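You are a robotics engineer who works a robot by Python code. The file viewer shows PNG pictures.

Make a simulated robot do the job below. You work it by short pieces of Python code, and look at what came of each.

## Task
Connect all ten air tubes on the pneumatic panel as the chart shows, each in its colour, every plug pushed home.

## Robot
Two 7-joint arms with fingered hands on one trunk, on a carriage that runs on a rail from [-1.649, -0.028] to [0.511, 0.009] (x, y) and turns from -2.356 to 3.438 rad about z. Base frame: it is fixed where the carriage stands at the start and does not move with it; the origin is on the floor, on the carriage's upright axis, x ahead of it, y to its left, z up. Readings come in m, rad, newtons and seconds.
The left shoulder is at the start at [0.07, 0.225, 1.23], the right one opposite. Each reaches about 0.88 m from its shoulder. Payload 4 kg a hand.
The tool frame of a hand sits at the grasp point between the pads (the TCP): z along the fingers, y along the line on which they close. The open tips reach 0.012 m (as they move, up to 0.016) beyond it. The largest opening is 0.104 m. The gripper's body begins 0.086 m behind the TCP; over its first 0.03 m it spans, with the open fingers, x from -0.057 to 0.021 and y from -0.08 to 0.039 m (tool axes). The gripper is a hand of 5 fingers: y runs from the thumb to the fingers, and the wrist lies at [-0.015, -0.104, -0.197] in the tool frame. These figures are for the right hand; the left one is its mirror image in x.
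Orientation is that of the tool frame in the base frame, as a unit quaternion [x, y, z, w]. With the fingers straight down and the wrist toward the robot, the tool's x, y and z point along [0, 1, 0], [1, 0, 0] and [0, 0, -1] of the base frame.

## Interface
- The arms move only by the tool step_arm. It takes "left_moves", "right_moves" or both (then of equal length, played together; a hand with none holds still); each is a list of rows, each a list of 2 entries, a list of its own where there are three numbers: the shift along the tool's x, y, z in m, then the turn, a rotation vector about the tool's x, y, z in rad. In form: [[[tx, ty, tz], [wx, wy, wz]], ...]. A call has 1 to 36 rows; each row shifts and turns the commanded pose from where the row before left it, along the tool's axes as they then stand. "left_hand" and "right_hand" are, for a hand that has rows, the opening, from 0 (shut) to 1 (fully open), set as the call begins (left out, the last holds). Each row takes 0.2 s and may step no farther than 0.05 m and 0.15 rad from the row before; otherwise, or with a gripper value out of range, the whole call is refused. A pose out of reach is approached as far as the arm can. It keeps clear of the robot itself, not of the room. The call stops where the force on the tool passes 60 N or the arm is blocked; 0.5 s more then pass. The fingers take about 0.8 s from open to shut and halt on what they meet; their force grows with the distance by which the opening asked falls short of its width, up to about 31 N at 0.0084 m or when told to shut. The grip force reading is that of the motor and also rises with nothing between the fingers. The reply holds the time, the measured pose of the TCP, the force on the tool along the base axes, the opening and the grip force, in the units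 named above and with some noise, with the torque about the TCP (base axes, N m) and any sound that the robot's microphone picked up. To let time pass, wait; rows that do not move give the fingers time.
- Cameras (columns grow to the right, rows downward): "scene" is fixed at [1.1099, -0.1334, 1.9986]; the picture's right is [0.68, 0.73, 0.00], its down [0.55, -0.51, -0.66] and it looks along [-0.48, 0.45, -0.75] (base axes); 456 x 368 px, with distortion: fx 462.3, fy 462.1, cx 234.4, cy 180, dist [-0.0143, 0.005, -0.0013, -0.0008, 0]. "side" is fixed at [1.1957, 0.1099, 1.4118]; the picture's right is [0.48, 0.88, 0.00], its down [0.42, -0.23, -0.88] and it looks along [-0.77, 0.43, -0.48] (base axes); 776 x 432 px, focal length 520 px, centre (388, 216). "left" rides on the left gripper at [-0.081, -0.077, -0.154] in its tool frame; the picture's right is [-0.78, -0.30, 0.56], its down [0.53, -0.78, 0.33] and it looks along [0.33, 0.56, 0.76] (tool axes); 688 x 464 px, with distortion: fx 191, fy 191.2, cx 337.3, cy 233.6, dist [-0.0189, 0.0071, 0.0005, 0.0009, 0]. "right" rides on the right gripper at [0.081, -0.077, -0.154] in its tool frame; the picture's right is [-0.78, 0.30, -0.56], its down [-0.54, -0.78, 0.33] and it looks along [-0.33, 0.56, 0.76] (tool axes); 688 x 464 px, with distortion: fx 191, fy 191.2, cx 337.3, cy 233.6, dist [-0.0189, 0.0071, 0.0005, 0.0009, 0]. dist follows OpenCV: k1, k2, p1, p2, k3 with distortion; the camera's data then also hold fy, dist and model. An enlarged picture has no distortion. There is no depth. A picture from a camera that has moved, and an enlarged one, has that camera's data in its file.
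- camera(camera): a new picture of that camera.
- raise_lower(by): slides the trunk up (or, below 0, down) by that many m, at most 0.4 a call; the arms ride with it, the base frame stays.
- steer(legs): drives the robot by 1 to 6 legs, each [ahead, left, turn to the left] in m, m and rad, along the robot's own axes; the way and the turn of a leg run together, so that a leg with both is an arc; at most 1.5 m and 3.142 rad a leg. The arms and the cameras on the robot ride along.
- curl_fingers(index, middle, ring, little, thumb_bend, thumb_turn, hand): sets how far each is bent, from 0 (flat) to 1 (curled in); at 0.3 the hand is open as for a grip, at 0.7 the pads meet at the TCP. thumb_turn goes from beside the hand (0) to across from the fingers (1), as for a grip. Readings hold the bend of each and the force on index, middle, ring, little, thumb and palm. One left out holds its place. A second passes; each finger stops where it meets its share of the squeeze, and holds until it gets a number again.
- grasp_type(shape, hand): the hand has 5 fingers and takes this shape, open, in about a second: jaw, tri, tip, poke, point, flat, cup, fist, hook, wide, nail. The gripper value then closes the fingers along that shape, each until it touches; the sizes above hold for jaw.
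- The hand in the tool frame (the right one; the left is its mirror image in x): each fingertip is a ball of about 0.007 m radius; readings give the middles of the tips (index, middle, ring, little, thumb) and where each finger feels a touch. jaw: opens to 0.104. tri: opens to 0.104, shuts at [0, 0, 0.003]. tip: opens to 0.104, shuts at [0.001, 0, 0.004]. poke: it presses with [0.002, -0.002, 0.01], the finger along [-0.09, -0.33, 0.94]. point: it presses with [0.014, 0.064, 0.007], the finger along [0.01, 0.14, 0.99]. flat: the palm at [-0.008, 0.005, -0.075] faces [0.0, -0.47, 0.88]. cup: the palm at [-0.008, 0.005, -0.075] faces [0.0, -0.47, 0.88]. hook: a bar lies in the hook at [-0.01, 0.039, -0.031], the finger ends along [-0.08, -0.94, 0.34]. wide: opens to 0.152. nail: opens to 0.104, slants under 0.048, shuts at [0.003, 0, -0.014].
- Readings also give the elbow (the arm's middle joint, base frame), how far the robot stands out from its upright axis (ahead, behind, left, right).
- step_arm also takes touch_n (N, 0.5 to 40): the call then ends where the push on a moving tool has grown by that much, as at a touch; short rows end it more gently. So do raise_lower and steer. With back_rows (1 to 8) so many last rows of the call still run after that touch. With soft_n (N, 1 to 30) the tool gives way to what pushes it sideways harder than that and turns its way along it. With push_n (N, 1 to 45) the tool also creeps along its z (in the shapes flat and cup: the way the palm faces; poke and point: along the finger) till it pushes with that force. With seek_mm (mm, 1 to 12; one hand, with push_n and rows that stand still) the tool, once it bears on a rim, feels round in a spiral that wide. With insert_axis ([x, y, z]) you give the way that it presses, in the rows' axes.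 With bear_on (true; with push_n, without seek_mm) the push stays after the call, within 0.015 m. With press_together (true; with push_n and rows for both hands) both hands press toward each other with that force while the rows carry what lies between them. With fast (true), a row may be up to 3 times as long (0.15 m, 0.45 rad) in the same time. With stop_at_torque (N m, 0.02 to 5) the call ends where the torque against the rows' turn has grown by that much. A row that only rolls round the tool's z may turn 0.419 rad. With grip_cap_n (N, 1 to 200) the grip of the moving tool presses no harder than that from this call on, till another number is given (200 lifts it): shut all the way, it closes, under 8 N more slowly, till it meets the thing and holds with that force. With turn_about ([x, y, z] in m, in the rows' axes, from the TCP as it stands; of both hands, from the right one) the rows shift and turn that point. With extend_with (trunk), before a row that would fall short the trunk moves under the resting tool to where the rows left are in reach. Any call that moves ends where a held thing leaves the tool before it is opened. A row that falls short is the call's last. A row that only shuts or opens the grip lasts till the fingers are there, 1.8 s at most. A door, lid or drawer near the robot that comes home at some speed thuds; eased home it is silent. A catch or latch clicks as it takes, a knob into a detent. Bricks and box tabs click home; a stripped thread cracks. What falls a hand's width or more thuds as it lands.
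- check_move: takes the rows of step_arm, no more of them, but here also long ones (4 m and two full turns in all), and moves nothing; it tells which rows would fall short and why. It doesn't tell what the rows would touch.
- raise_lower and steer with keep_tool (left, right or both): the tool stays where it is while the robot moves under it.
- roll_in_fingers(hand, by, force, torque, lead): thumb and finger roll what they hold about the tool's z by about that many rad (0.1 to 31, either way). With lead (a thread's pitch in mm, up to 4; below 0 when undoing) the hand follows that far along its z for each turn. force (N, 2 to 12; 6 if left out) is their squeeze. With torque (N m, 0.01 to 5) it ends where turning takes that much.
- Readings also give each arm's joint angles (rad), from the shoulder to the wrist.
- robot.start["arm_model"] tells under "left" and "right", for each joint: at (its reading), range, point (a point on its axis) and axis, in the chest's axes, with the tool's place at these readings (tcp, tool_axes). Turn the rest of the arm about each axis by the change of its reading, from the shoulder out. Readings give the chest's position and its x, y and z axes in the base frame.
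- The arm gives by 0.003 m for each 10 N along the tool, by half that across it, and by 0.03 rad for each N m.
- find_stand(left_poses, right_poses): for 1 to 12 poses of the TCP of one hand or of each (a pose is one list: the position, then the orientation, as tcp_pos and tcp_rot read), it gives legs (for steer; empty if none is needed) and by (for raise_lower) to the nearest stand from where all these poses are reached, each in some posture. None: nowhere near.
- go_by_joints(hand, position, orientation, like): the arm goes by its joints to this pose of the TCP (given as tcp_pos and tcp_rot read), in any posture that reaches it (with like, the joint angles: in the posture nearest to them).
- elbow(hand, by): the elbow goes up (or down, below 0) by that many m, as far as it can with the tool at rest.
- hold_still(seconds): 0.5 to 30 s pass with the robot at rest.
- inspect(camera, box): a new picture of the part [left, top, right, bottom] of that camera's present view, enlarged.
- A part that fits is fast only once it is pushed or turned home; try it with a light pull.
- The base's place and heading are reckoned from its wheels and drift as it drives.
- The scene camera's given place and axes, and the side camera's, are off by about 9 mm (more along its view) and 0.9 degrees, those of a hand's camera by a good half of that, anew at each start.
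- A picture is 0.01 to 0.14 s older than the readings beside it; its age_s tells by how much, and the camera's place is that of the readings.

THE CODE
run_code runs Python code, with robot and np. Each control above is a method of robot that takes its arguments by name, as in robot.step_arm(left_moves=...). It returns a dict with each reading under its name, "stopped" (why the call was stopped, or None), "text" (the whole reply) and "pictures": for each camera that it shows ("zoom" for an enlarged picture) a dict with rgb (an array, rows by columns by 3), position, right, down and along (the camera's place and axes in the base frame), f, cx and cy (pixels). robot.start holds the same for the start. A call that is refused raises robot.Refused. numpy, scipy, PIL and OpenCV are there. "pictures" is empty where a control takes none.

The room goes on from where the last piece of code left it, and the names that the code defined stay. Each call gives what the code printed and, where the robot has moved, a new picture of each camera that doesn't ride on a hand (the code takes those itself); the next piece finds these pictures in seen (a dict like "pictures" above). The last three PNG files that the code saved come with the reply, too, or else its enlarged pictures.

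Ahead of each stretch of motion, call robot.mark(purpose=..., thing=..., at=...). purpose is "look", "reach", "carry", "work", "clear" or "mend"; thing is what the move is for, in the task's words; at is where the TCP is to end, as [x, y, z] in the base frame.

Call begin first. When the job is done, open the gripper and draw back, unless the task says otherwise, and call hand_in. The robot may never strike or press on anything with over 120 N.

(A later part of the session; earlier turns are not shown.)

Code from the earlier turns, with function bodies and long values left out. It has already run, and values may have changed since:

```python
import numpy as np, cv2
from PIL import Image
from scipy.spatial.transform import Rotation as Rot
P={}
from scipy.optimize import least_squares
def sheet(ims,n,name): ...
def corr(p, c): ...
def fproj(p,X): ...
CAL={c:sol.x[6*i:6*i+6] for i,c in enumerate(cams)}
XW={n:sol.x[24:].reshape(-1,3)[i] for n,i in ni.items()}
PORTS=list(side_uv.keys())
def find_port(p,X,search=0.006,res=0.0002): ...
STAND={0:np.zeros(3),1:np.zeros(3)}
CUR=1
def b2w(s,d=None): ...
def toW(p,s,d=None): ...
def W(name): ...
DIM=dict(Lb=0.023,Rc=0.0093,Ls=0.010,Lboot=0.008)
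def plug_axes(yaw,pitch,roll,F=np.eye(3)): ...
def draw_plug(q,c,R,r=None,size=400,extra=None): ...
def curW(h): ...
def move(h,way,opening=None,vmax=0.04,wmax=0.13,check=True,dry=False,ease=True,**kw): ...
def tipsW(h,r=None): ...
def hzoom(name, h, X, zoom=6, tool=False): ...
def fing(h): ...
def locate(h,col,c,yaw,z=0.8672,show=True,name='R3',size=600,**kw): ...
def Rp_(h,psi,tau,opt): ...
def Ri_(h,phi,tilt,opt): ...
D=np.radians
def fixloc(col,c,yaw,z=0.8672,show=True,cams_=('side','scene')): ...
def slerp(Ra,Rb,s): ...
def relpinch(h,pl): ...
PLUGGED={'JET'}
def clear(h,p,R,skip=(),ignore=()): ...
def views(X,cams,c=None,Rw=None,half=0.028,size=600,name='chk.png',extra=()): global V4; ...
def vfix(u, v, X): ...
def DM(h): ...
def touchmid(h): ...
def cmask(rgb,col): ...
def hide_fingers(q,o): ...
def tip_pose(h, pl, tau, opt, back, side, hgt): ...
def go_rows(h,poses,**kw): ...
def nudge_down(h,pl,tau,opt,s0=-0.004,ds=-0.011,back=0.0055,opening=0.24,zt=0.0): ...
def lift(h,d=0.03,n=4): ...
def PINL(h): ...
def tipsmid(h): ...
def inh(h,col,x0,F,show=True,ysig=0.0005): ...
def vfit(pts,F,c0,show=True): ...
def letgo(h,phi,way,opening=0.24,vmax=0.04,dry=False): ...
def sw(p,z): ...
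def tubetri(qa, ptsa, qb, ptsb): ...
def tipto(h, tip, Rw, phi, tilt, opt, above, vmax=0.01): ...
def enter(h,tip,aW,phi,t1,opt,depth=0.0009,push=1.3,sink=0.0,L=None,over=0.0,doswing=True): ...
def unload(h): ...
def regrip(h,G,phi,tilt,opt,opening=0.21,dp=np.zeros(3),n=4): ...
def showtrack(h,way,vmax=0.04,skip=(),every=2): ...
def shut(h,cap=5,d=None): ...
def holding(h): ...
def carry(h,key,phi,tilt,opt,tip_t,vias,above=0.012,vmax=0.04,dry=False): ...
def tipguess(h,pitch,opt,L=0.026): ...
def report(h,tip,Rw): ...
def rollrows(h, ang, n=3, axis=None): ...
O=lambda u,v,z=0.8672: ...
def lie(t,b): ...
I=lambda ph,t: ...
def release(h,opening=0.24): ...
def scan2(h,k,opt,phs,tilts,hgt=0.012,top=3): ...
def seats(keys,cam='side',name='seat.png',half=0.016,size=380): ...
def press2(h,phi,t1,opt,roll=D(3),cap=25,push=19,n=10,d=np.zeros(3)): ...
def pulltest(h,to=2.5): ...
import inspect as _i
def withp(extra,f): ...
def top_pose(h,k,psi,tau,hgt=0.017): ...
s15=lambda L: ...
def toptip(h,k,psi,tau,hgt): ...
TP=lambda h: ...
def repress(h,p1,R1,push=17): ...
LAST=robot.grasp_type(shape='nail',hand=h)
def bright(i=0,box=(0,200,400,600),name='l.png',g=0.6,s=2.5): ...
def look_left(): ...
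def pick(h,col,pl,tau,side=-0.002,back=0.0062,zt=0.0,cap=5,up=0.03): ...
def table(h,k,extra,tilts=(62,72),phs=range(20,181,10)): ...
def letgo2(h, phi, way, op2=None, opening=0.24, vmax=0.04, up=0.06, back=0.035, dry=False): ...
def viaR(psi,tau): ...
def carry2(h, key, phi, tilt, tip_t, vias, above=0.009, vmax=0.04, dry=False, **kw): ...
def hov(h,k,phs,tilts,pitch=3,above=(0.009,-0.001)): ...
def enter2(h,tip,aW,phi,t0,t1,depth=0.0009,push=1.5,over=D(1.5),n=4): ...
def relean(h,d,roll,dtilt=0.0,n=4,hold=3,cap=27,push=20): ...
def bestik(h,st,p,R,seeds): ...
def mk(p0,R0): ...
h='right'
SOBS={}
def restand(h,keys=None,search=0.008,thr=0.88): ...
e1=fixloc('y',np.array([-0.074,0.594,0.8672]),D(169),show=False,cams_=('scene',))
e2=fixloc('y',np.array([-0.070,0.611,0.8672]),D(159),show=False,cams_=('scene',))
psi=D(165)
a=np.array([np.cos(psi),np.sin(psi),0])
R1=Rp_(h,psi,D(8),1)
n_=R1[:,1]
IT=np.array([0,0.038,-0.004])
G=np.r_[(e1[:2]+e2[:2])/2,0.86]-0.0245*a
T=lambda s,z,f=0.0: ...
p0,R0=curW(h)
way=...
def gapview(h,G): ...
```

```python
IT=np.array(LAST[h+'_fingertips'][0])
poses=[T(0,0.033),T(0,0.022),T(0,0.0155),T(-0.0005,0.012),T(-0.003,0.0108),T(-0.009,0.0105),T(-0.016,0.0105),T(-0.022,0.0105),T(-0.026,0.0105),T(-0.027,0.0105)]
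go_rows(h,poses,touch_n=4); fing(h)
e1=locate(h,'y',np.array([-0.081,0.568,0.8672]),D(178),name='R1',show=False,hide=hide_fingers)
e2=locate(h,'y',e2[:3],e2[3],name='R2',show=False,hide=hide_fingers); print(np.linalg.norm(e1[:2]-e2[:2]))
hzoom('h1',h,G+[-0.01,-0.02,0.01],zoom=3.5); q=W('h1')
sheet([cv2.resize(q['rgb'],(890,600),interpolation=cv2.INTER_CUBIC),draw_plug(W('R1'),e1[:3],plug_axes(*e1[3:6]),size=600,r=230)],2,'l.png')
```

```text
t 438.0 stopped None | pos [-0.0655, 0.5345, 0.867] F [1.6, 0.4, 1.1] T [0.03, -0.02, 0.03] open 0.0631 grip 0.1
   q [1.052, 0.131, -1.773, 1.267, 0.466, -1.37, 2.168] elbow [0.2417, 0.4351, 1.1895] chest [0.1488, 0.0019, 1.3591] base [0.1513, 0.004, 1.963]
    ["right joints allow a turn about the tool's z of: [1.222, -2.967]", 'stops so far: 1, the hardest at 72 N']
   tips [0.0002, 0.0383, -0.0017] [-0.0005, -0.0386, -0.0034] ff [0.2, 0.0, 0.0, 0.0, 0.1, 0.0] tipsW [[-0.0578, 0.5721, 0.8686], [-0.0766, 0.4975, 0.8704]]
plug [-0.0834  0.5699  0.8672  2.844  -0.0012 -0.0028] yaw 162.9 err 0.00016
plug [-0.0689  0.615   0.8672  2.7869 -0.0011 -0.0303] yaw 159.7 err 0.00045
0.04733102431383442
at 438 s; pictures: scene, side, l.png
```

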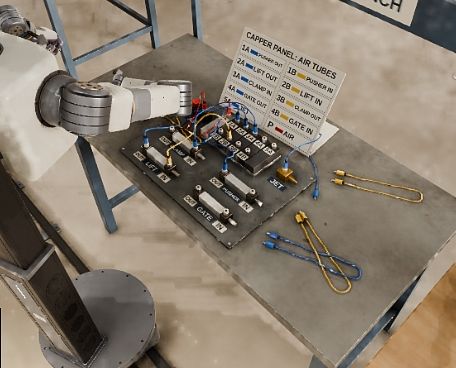

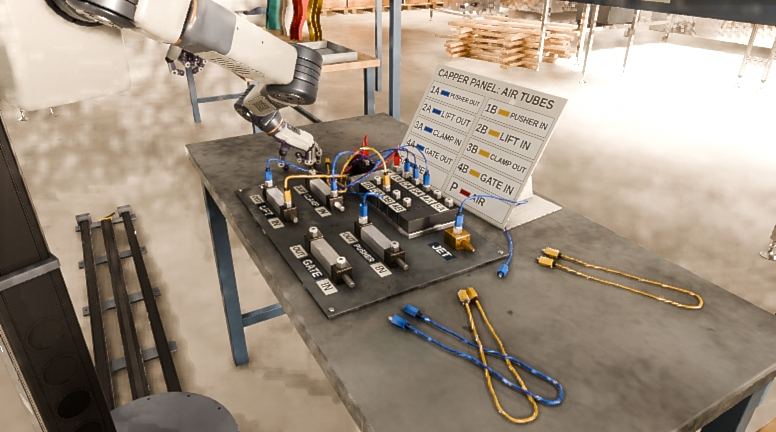

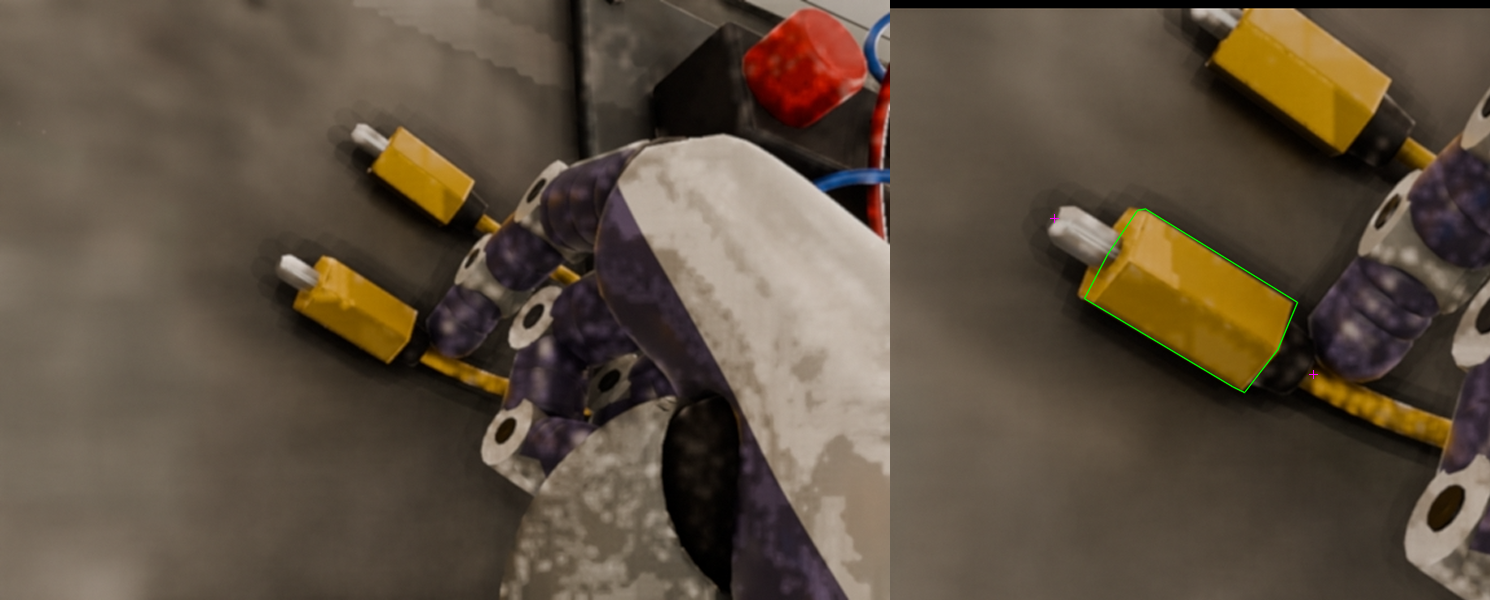

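```python
def straddle(h,col,pl,tau):
    pA,RA=tip_pose(h,pl,tau,1,0.012,-0.017,0.033)
    go_rows(h,[(curW(h)[0]*0.6+pA*0.4,slerp(curW(h)[1],RA,0.4)),(pA,RA)])
    move(h,[tip_pose(h,pl,tau,1,0.006,-0.003,0.026)],opening=0.24,vmax=0.008); fing(h)
    pl=locate(h,col,pl[:3],pl[3],hide=hide_fingers); relpinch(h,pl); return pl
tau=D(8); pl=straddle(h,'y',e1,tau)
```

```text
t 439.6 stopped None | pos [-0.0749, 0.5507, 0.8784] F [-0.9, 0.6, 0.3] T [-0.01, 0.0, -0.03] open 0.0625 grip 0.1
   q [1.068, 0.096, -1.744, 1.199, 0.487, -1.382, 2.149] elbow [0.2296, 0.4289, 1.1945] chest [0.1487, 0.002, 1.3591] base [0.1513, 0.004, 1.963]
    ["right joints allow a turn about the tool's z of: [1.047, -2.793]", 'stops so far: 1, the hardest at 72 N']
t 441.0 stopped None | pos [-0.0768, 0.5635, 0.8704] F [0.4, 0.0, 0.3] T [-0.01, -0.01, -0.01] open 0.025 grip 0.1
   q [1.059, 0.084, -1.733, 1.129, 0.49, -1.33, 2.117] elbow [0.2282, 0.4271, 1.1899] chest [0.1487, 0.002, 1.3591] base [0.1513, 0.004, 1.963]
    ["right joints allow a turn about the tool's z of: [0.873, -2.618]", 'stops so far: 1, the hardest at 72 N']
   tips [0.0031, 0.0179, -0.014] [0.0028, -0.0213, -0.0149] ff [0.0, 0.1, 0.0, 0.0, 0.1, 0.1] tipsW [[-0.0748, 0.5815, 0.8847], [-0.0859, 0.5439, 0.8856]]
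plug [-0.081   0.5677  0.8672  3.0557 -0.0003  0.0602] yaw 175.1 err 0.00014
pinch rel. to plug (mm): along -1.1 side -4.6 up 17.9
at 441 s; pictures: scene, side, chk.png
```

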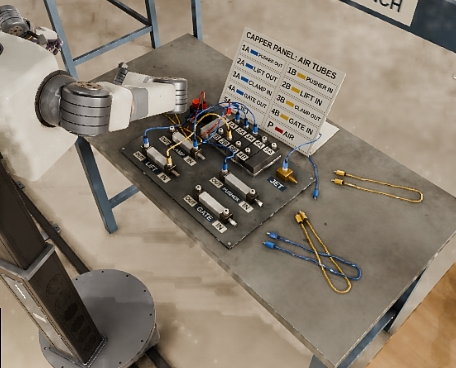

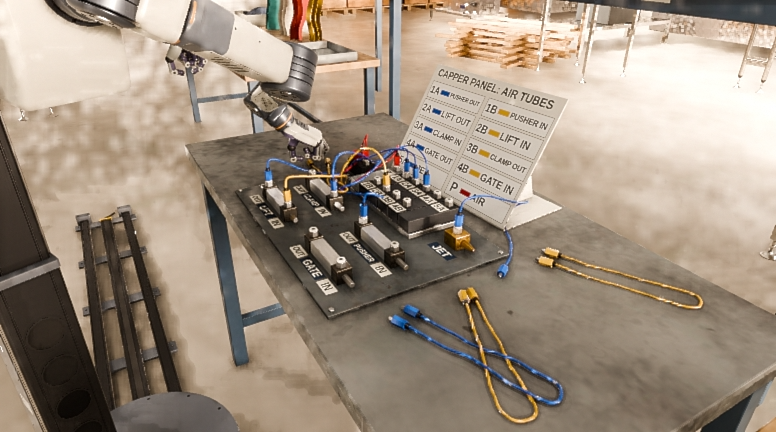

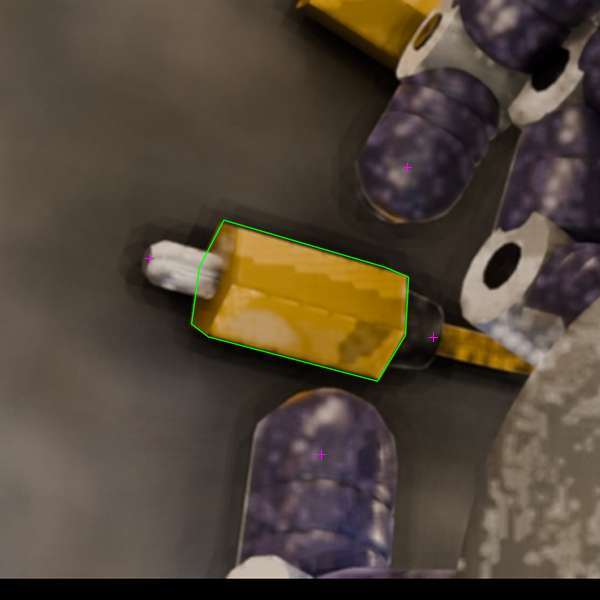

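```python
def lineup(h,pl,tau,side=-0.002,z=0.0205,zt=0.0,back=0.0062):
    p0,R0=curW(h); p1,R1=tip_pose(h,pl,tau,1,back,side,z+zt); n=max(2,int(np.ceil(Rot.from_matrix(R0.T@R1).magnitude()/0.1)))
    go_rows(h,[(p0+(p1-p0)*[s,s,s*s],slerp(R0,R1,s)) for s in np.linspace(0,1,n+1)[1:]])
lineup(h,pl,tau); pick(h,'y',pl,tau)
```

```text
t 442.1 stopped None | pos [-0.0728, 0.5664, 0.8658] F [-0.3, -0.6, -0.2] T [0.04, -0.01, 0.01] open 0.025 grip 0.0
   q [1.087, 0.157, -1.792, 1.204, 0.476, -1.18, 1.995] elbow [0.2477, 0.4411, 1.198] chest [0.1478, 0.0026, 1.3575] base [0.1513, 0.004, 1.963]
    ["right joints allow a turn about the tool's z of: [1.047, -2.269]", 'stops so far: 1, the hardest at 72 N']
t 443.8 stopped stopped in row 5 (right hand): the force on the tool changed by as much as was asked; the commanded pose now lies on the row's line, as far along as the tool got | pos [-0.0722, 0.565, 0.8537] F [-0.3, 0.3, 1.8] T [0.03, -0.01, 0.0] open 0.025 grip 0.1
   q [1.061, 0.141, -1.789, 1.169, 0.456, -1.168, 2.004] elbow [0.2437, 0.4347, 1.1897] chest [0.1475, 0.0023, 1.3574] base [0.1513, 0.004, 1.963]
    ['right_touch: [[0.0006, 0.0199, -0.0075], -, -, -, -]', "right joints allow a turn about the tool's z of: [1.047, -2.269]", 'stops so far: 1, the hardest at 72 N', "stopped in row 5 (right hand): the force on the tool changed by as much as was asked; the commanded pose now lies on the row's line, as far along as the tool got"]
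   tips [0.0015, 0.0196, -0.0144] [0.002, -0.0192, -0.0156] ff [1.0, 0.1, 0.1, 0.1, 0.0, 0.0] tipsW [[-0.0722, 0.585, 0.8682], [-0.0759, 0.5464, 0.8694]]
plug [-0.0818  0.5668  0.8672  3.0702 -0.0001  0.0037] yaw 175.9 err 0.00011
pinch rel. to plug (mm): along -7.8 side -0.4 up 1.6
t 445.4 stopped None | pos [-0.0757, 0.5644, 0.8526] F [0.0, -1.0, 1.8] T [-0.04, -0.01, 0.02] open 0.0108 grip 5.2
   q [1.059, 0.136, -1.787, 1.161, 0.456, -1.164, 2.0] elbow [0.243, 0.4316, 1.1898] chest [0.1492, 0.0013, 1.3587] base [0.1513, 0.004, 1.963]
    ['right_touch: [[0.0029, 0.0067, -0.014], -, -, -, [0.0029, -0.0098, -0.0137]]', "right joints allow a turn about the tool's z of: [1.047, -2.269]", 'stops so far: 1, the hardest at 72 N']
   tips [0.0032, 0.012, -0.0148] [0.0032, -0.0137, -0.0155] ff [4.5, 0.0, 0.0, 0.1, 4.4, 0.0] tipsW [[-0.078, 0.577, 0.8677], [-0.0801, 0.5513, 0.8684]]
t 446.6 stopped None | pos [-0.0749, 0.5653, 0.8821] F [-0.8, 0.3, -0.6] T [0.0, -0.01, 0.02] open 0.0102 grip 5.0
   q [1.096, 0.171, -1.758, 1.251, 0.476, -1.229, 1.983] elbow [0.2524, 0.4434, 1.2022] chest [0.149, 0.0017, 1.3587] base [0.1513, 0.004, 1.963]
    ['right_touch: [[0.0033, 0.006, -0.0144], -, -, -, [0.0032, -0.009, -0.0134]]', "right joints allow a turn about the tool's z of: [1.222, -2.443]", 'stops so far: 1, the hardest at 72 N']
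   tips [0.0026, 0.0114, -0.0143] [0.0032, -0.0137, -0.0155] ff [3.9, 0.0, 0.1, 0.0, 3.6, 0.0] tipsW [[-0.0767, 0.5772, 0.8966], [-0.0793, 0.5522, 0.8979]]
holding True
at 447 s; pictures: scene, side, chk.png
```

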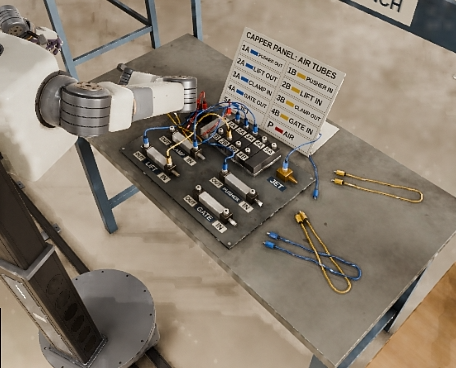

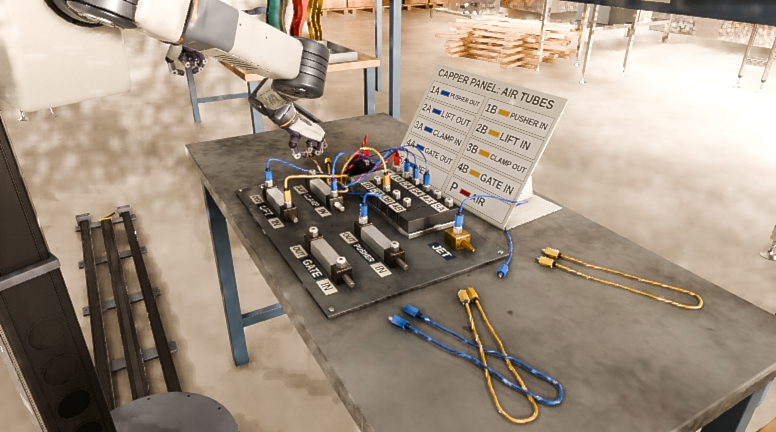

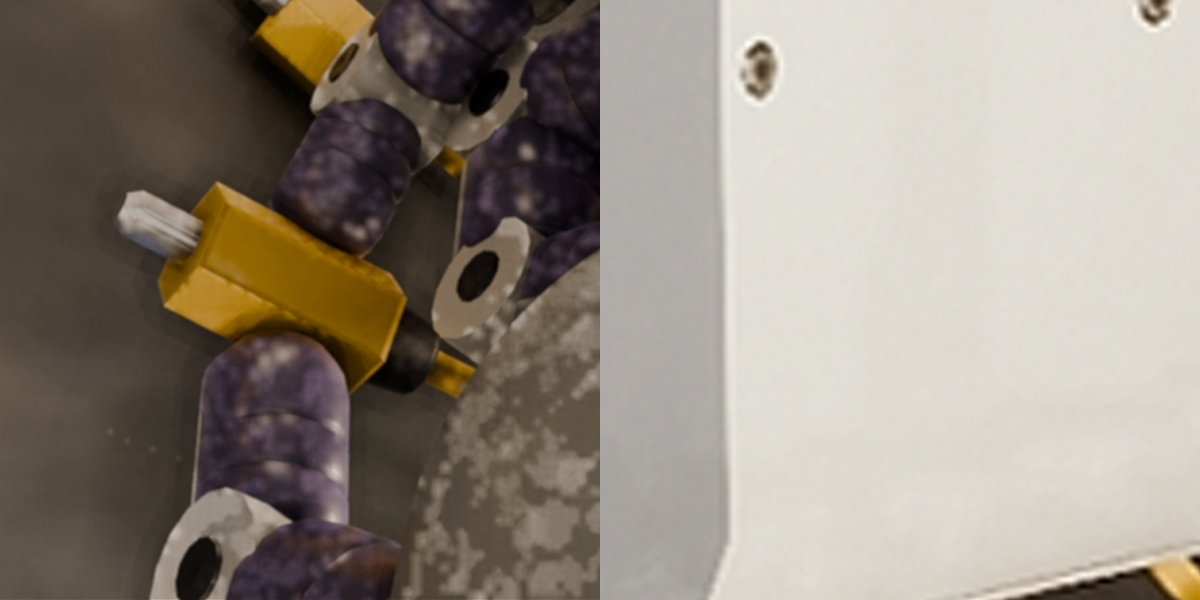

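```python
KEY='CLAMP_OUT'; PHI=D(96); CARRY='yellow plug to CLAMP OUT'
scan2(h,KEY,1,[90,96,102],[62,71.5],top=3)
vias=[(-0.062,0.56,0.93,182,4),(-0.03,0.545,0.975,205,-10),(0.02,0.535,1.0,240,-32),(0.06,0.535,0.995,268,-54)]
carry2(h,KEY,PHI,D(63),tipguess(h,3,1),vias,dry=True)
```

```text
CLAMP_OUT 90 62 [(19.2, 't_base', 'pLIFT_OUT'), (21.3, 'i_tip', 'CLAMP'), (34.1, 'cam', 'LIFT')]
CLAMP_OUT 90 71.5 [(7.3, 'cam', 'panel'), (11.1, 't_base', 'pLIFT_OUT'), (15.3, 'cam', 'table')]
CLAMP_OUT 96 62 [(21.3, 'i_tip', 'CLAMP'), (26.1, 'cam', 'LIFT'), (26.4, 't_base', 'pLIFT_OUT')]
CLAMP_OUT 96 71.5 [(7.3, 'cam', 'panel'), (11.8, 'wrist', 'pLIFT_IN'), (15.2, 'cam', 'LIFT')]
CLAMP_OUT 102 62 [(16.4, 'cam', 'pLIFT_IN'), (17.4, 'cam', 'LIFT'), (21.3, 'i_tip', 'CLAMP')]
CLAMP_OUT 102 71.5 [(3.7, 'wrist', 'pLIFT_IN'), (4.1, 'cam', 'LIFT'), (7.3, 'cam', 'panel')]
path clear (0.0227, 'cam', 'pLIFT_IN', 19)
0 [-0.072  0.564  0.899] (0.0464, 't_tip', 'table') [ 1.09  0.2  -1.69  1.31  0.46 -1.27  1.9 ] 0.0 0.61 [0.26 0.45 1.2 ]
2 [-0.054  0.556  0.945] (0.0901, 'r_pip', 'knob') [ 1.13  0.29 -1.63  1.5   0.49 -1.36  1.67] 0.0 0.64 [0.29 0.46 1.22]
4 [-0.037  0.548  0.968] (0.1058, 't_ip', 'pCLAMP_OUT') [ 1.16  0.34 -1.62  1.6   0.5  -1.4   1.43] 0.0 0.61 [0.31 0.46 1.23]
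6 [-0.02   0.542  0.982] (0.0994, 't_ip', 'pCLAMP_OUT') [ 1.18  0.39 -1.64  1.71  0.46 -1.4   1.24] 0.0 0.61 [0.32 0.47 1.23]
8 [-0.003  0.538  0.993] (0.0957, 't_ip', 'pCLAMP_OUT') [ 1.19  0.45 -1.67  1.82  0.39 -1.39  1.05] 0.0 0.62 [0.34 0.47 1.24]
10 [0.015 0.535 1.   ] (0.0936, 't_ip', 'pCLAMP_OUT') [ 1.18  0.52 -1.69  1.91  0.31 -1.35  0.85] 0.0 0.6 [0.37 0.47 1.24]
12 [0.031 0.535 1.   ] (0.0887, 't_ip', 'pCLAMP_OUT') [ 1.13  0.61 -1.71  1.99  0.15 -1.28  0.69] 0.0 0.52 [0.4  0.46 1.23]
14 [0.048 0.535 0.998] (0.0843, 't_tip', 'pCLAMP_OUT') [ 1.05  0.71 -1.71  2.06 -0.06 -1.16  0.53] 0.0 0.46 [0.43 0.44 1.22]
16 [0.063 0.536 0.993] (0.0761, 'cam', 'pLIFT_IN') [ 0.94  0.81 -1.68  2.07 -0.29 -0.98  0.4 ] 0.0 0.44 [0.47 0.42 1.21]
18 [0.069 0.54  0.957] (0.0265, 'cam', 'pLIFT_IN') [ 0.76  0.83 -1.61  1.96 -0.59 -0.8   0.42] 0.0 0.55 [0.49 0.4  1.18]
19 [0.069 0.54  0.943] (0.0227, 'cam', 'pLIFT_IN') [ 0.7   0.82 -1.56  1.92 -0.63 -0.77  0.42] 0.0 0.59 [0.49 0.39 1.17]
20 rows; check: every row is in reach
right fingertips at the last pose, as now bent (base frame): [[0.061, 0.523, 0.947], [0.079, 0.492, 0.977], [0.082, 0.493, 0.994], [0.081, 0.494, 1.007], [0.086, 0.525, 0.947]]
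at 447 s; pictures: scene, side
```

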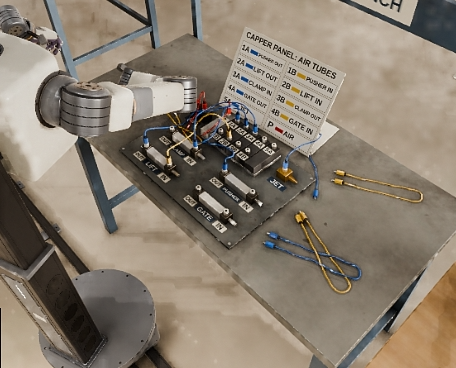

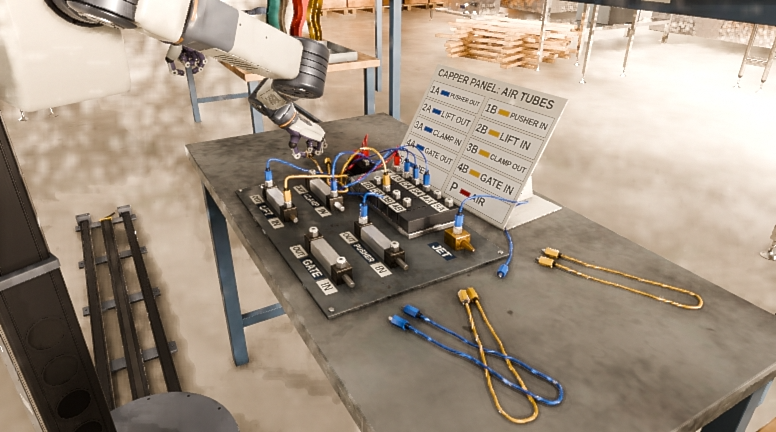

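```python
print(h,KEY,np.degrees(PHI),vias,CARRY)
```

```text
right CLAMP_OUT 96.00000000000001 [(-0.062, 0.56, 0.93, 182, 4), (-0.03, 0.545, 0.975, 205, -10), (0.02, 0.535, 1.0, 240, -32), (0.06, 0.535, 0.995, 268, -54)] yellow plug to CLAMP OUT
at 447 s; pictures: none, as the robot has not moved
```

```python
carry2(h,KEY,PHI,D(63),tipguess(h,3,1),vias)
views(XW[KEY]+[0,0,0.012],[h,'side'],half=0.026)
print(LAST[h+'_wrist_force'])
```

```text
path clear (0.0227, 'cam', 'pLIFT_IN', 19)
t 451.1 stopped None | pos [0.0709, 0.5381, 0.9431] F [0.1, -0.8, -1.0] T [-0.01, -0.03, 0.02] open 0.0101 grip 5.3
   q [1.159, 0.721, -2.152, 1.925, -0.63, -0.998, 0.806] elbow [0.4371, 0.4563, 1.2412] chest [0.1487, 0.0025, 1.3573] base [0.1513, 0.004, 1.963]
    ['right_touch: [[0.0024, 0.0071, -0.015], -, -, -, [0.0015, -0.0086, -0.0131]]', "right joints allow a turn about the tool's z of: [3.316, -3.491]", 'stops so far: 1, the hardest at 72 N']
   tips [0.0026, 0.0114, -0.0143] [0.0021, -0.0139, -0.0147] ff [4.0, 0.1, 0.0, 0.0, 3.7, 0.1] tipsW [[0.0587, 0.524, 0.9474], [0.0839, 0.5264, 0.948]]
holding True
[0.1, -0.8, -1.0]
at 451 s; pictures: scene, side, chk.png
```

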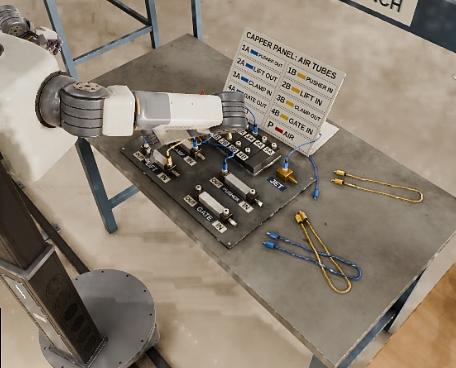

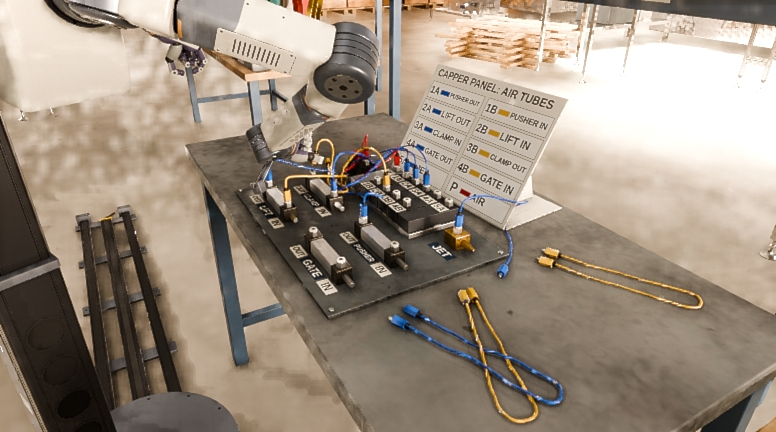

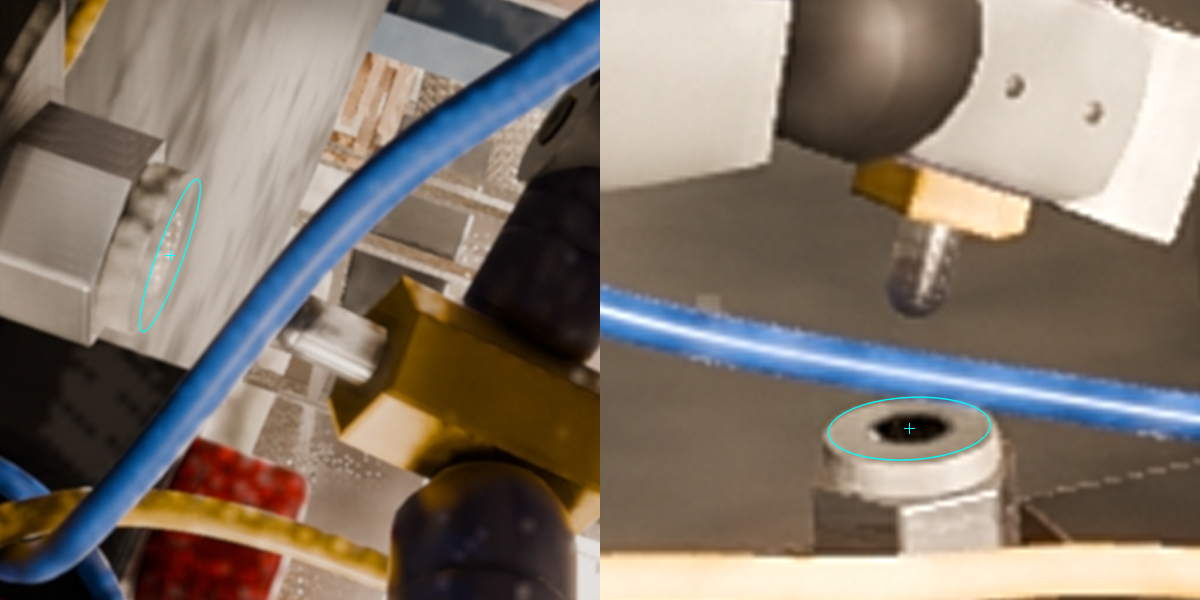

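```python
print(DIM)
print(XW[KEY], V4['qs'][0]['position'], V4['qs'][1]['position'])
bright(0,box=(50,100,550,550),s=2.0)
```

```text
{'Lb': 0.024, 'Rc': 0.0081, 'Ls': 0.0092, 'Lboot': 0.008}
[0.0733 0.5154 0.914 ] [0.1634 0.3716 0.9418] [1.1918 0.1082 1.4128]
at 451 s; pictures: l.png
```

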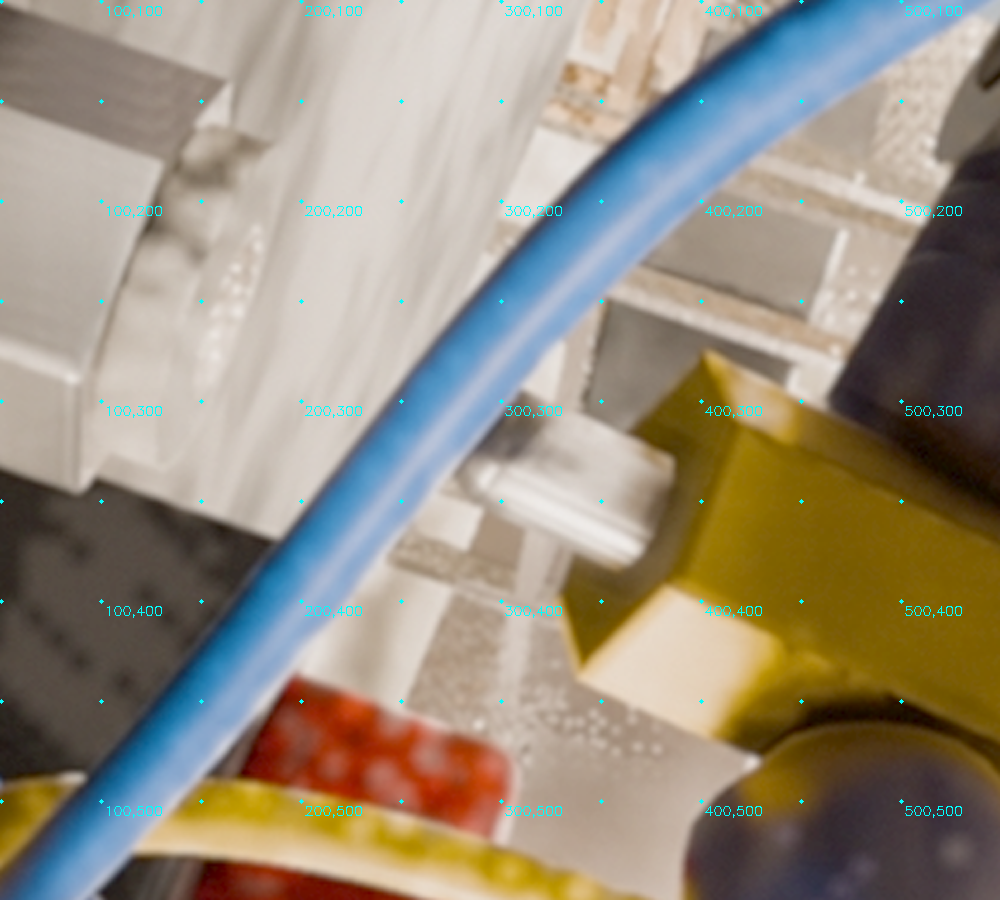

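```python
def un(i,pts):
    M=V4['Ms'][i]; return [tuple((np.array([u%600,v])-M[:,2])/M[0,0]) for u,v in pts]
A=[(110,500),(170,418),(230,340),(290,265),(350,198),(430,130),(520,72),(590,25)]
B=[(600,310),(700,335),(800,358),(900,378),(1000,395),(1100,410),(1199,422)]
T=tubetri(V4['qs'][1],un(1,B),V4['qs'][0],un(0,A))
print(((T[:,:3]-XW[KEY])*1000).round(1),(T[:,3]*1000).round(1))
q=robot.inspect(camera='side',box=[255,130,385,215])['pictures']['zoom']; Image.fromarray(q['rgb']).save('s.png')
q=robot.camera(camera='right')['pictures']['right']; Image.fromarray(cv2.resize(q['rgb'],None,fx=1.6,fy=1.6,interpolation=cv2.INTER_CUBIC)).save('r.png')
```

```text
[[  3.  -28.2  17.7]
 [  4.2 -19.8  14.1]
 [  6.  -11.6  11.1]
 [  8.   -3.4   8.3]
 [  9.5   5.    5.7]
 [ 11.2  13.5   3.1]
 [ 12.4  22.1   0.7]] [0. 0. 0. 0. 0. 0. 0.]
at 451 s; pictures: s.png, r.png
```

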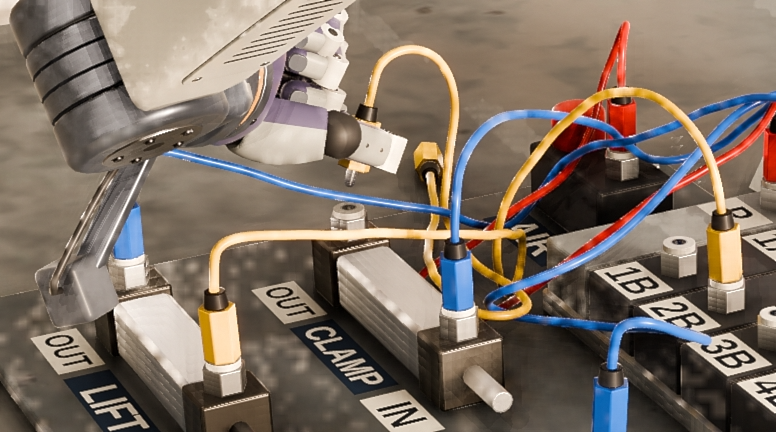

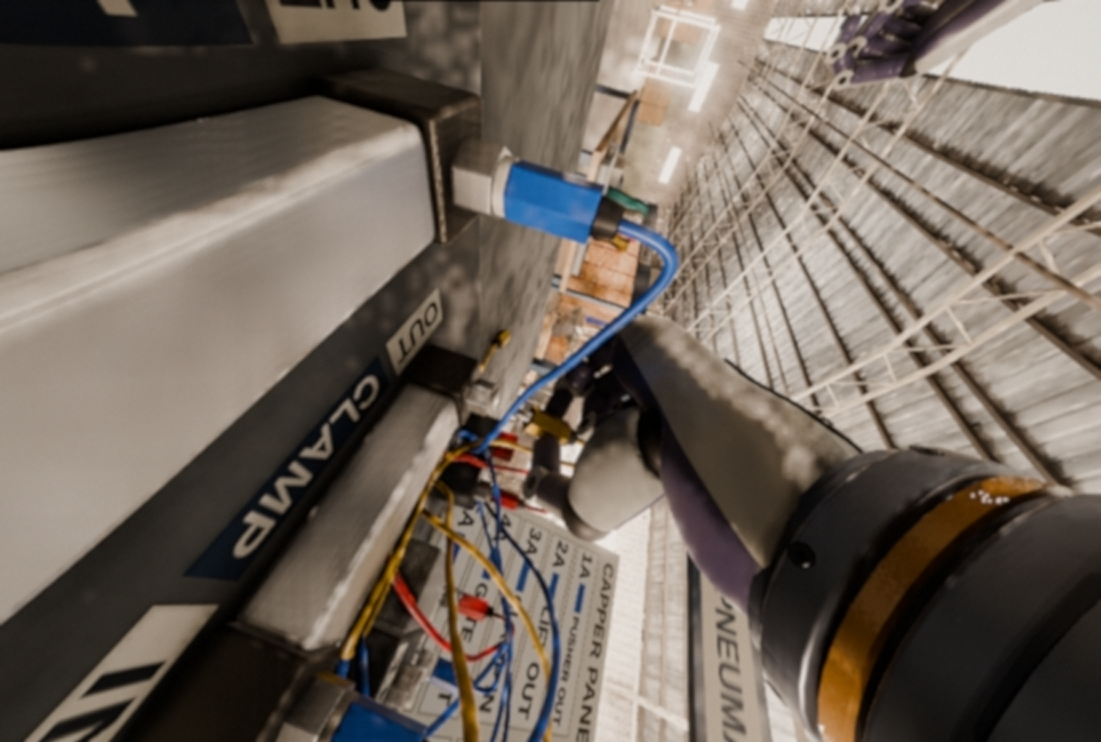

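```python
vfix(163,249,XW[KEY]); vfix(910,428,XW[KEY])
T=tubetri(V4['qs'][1],un(1,B),V4['qs'][0],un(0,A)); print(((T[:,:3]-XW[KEY])*1000).round(1))
p,R=curW(h); c0=p+R@tipguess(h,3,1,0.005)
cW,Rw,tip=vfit([('tip',281,316),('front',403,275),('front',387.5,394),('front',340,440),('front',331,399),('tip',911,316),('front',852,190),('front',908,220),('front',995,238),('front',1029,232)],R@Rp_(h,0,D(3),1).T,c0)
report(h,tip,Rw)
```

```text
[[  4.3 -28.6  18.2]
 [  5.4 -20.3  14.7]
 [  7.3 -12.2  11.7]
 [  9.2  -4.    8.9]
 [ 11.1   4.3   6.4]
 [ 12.9  12.7   3.9]
 [ 13.7  21.4   1.4]]
res [[-0.1, -0.3], [0.0, -0.2], [-0.1, 0.0], [-0.2, 0.3], [-0.4, 0.5], [0.0, -0.3], [-0.5, 0.0], [-0.0, -0.3], [0.3, -0.1], [-0.2, -0.1]]
tip-port [ 2.1  0.1 11.6] a [ 0.098 -0.358 -0.929] lean 21.8
L 0.0248 pinch off axis [-0.0023  0.0013 -0.0007] a_t [ 0.993 -0.062  0.102] pitch 5.9 corner in tool [-0.08 -0.98  0.2 ]
at 451 s; pictures: chk.png
```

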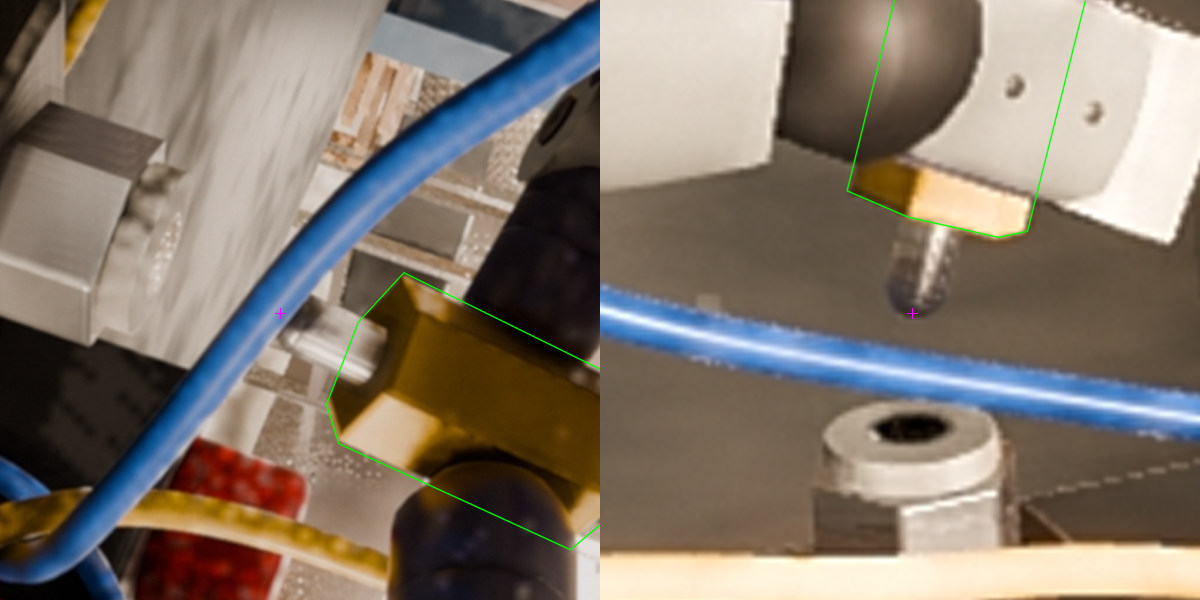

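```python
R1=Ri_(h,PHI,D(71.5),1); p1=XW[KEY]+[0,0,0.0248-0.0092]-R1@touchmid(h); print(clear(h,p1,R1,skip=(KEY,)))
enter(h,tip,Rw[:,0],PHI,D(71.5),1,push=1.5,over=D(1.5))
views(XW[KEY]+[0,0,0.012],[h,'side'],half=0.026)
```

```text
(0.0091, 'cam', 'panel')
t 452.4 stopped None | pos [0.068, 0.5393, 0.9302] F [0.2, -0.3, 1.3] T [-0.01, -0.03, -0.01] open 0.0099 grip 5.2
   q [1.133, 0.702, -2.147, 1.887, -0.649, -0.995, 0.822] elbow [0.4333, 0.4514, 1.2343] chest [0.1487, 0.0025, 1.3573] base [0.1513, 0.004, 1.963]
    ['right_touch: [[0.003, 0.0062, -0.0144], -, -, -, [0.0024, -0.0082, -0.0143]]', "right joints allow a turn about the tool's z of: [3.316, -3.665]", 'stops so far: 1, the hardest at 72 N']
clear (0.0118, 'cam', 'LIFT')
t 454.0 stopped None | pos [0.0704, 0.5293, 0.9328] F [-1.5, 1.4, 2.8] T [-0.06, 0.03, -0.02] open 0.0089 grip 5.2
   q [1.058, 0.677, -2.154, 1.862, -0.805, -1.126, 0.791] elbow [0.4253, 0.4462, 1.2134] chest [0.1484, 0.0024, 1.3573] base [0.1513, 0.004, 1.963]
    ['right_touch: [[0.0034, 0.0065, -0.0147], -, -, -, [0.0015, -0.0083, -0.0138]]', "right joints allow a turn about the tool's z of: [2.967, -3.316]", 'stops so far: 1, the hardest at 72 N']
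   tips [0.0032, 0.0116, -0.0124] [0.0023, -0.0136, -0.0148] ff [4.7, 0.0, 0.0, 0.0, 3.7, 0.0] tipsW [[0.058, 0.5162, 0.9337], [0.0833, 0.5169, 0.9354]]
pinch rel port [-0.0029  0.0009  0.0214]
at 454 s; pictures: scene, side, chk.png
```

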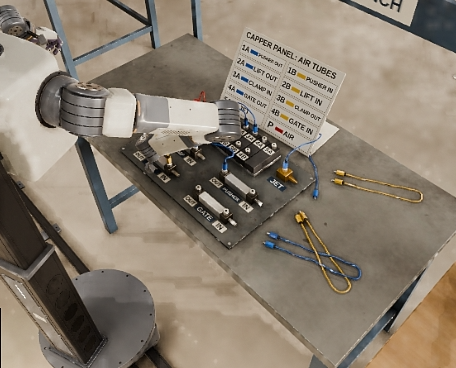

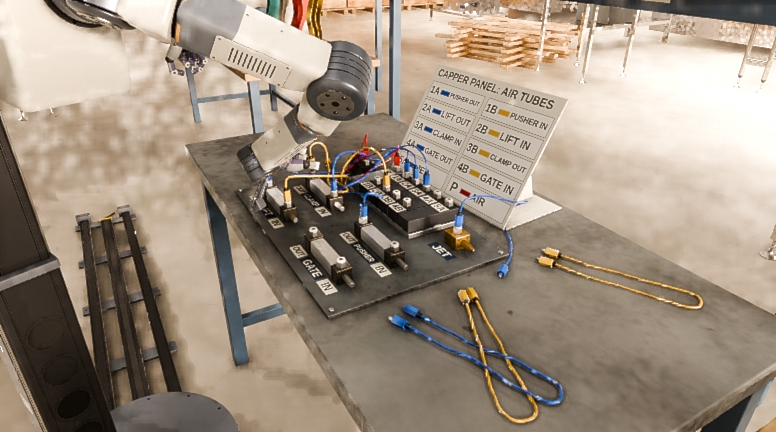

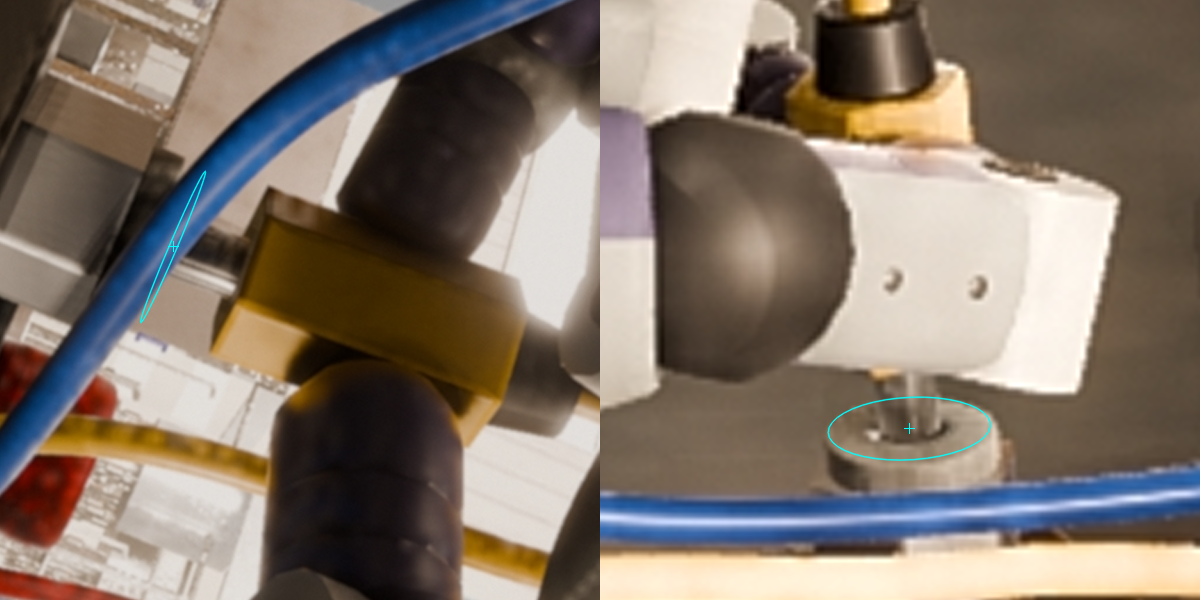

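```python
snap=press2(h,PHI,D(71.5),1,d=np.array([0.0005,0.0003,0]))
print(snap)
views(XW[KEY]+[0,0,0.012],[h,'side'],half=0.026)
```

```text
clear at home (-0.0002, 'cam', 'panel')
t 456.4 stopped None | pos [0.069, 0.5296, 0.9266] F [-2.3, 0.2, 17.9] T [-0.27, 0.01, -0.06] open 0.0073 grip 24.5
   q [1.016, 0.67, -2.138, 1.81, -0.887, -1.129, 0.874] elbow [0.4303, 0.4395, 1.2018] chest [0.1478, 0.0002, 1.3575] base [0.1513, 0.004, 1.963]
    ['right_touch: [[0.0023, 0.0067, -0.0144], -, -, -, [-0.0014, -0.007, -0.0149]]', "right joints allow a turn about the tool's z of: [2.793, -3.316]", 'stops so far: 1, the hardest at 72 N']
   tips [0.003, 0.0103, -0.014] [-0.0019, -0.0113, -0.0156] ff [21.3, 0.1, 0.0, 0.1, 21.5, 0.1] tipsW [[0.0581, 0.5152, 0.9287], [0.0799, 0.5174, 0.9325]]
moved [-1.4  0.3 -6.2]
False
at 456 s; pictures: scene, side, chk.png
```

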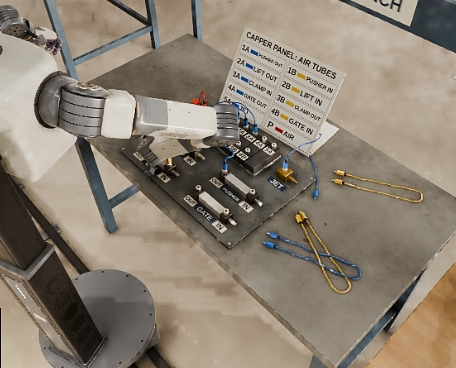

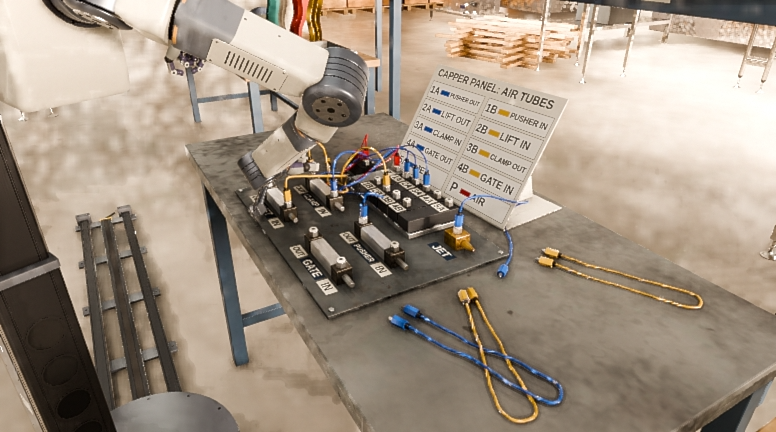

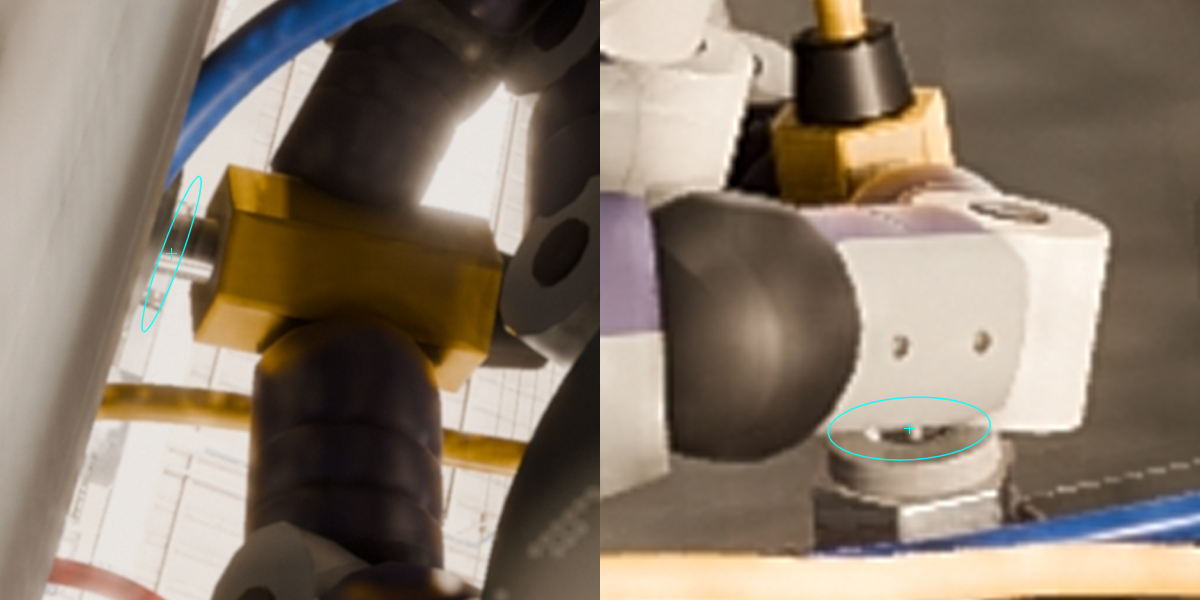

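```python
p,R=curW(h); print(clear(h,p,R,skip=(KEY,)), 'tilt',np.degrees(np.arccos(-R[2,2])), R.round(3))
vfix(165,249,XW[KEY]); vfix(910,428,XW[KEY])
cW,Rw,tip=vfit([('front',229,165),('front',194,340),('rear',488,218),('rear',503,262),('rear',458,388),('rear',773,125),('rear',845,140),('rear',940,90)],R@Rp_(h,0,D(3),1).T,XW[KEY]+[-0.003,0,0.016])
```

```text
(0.0021, 'cam', 'panel') tilt 72.1049785468398 [[-0.024 -0.993 -0.115]
 [-0.312 -0.102  0.945]
 [-0.95   0.058 -0.307]]
res [[0.0, -0.5], [-0.1, 0.3], [0.1, -0.7], [0.1, 0.0], [-0.1, 0.3], [-0.2, 0.8], [0.1, -0.2], [0.3, -0.1]]
tip-port [-0.4  1.3 -5. ] a [ 0.148  0.063 -0.987] lean 9.3
at 456 s; pictures: chk.png
```

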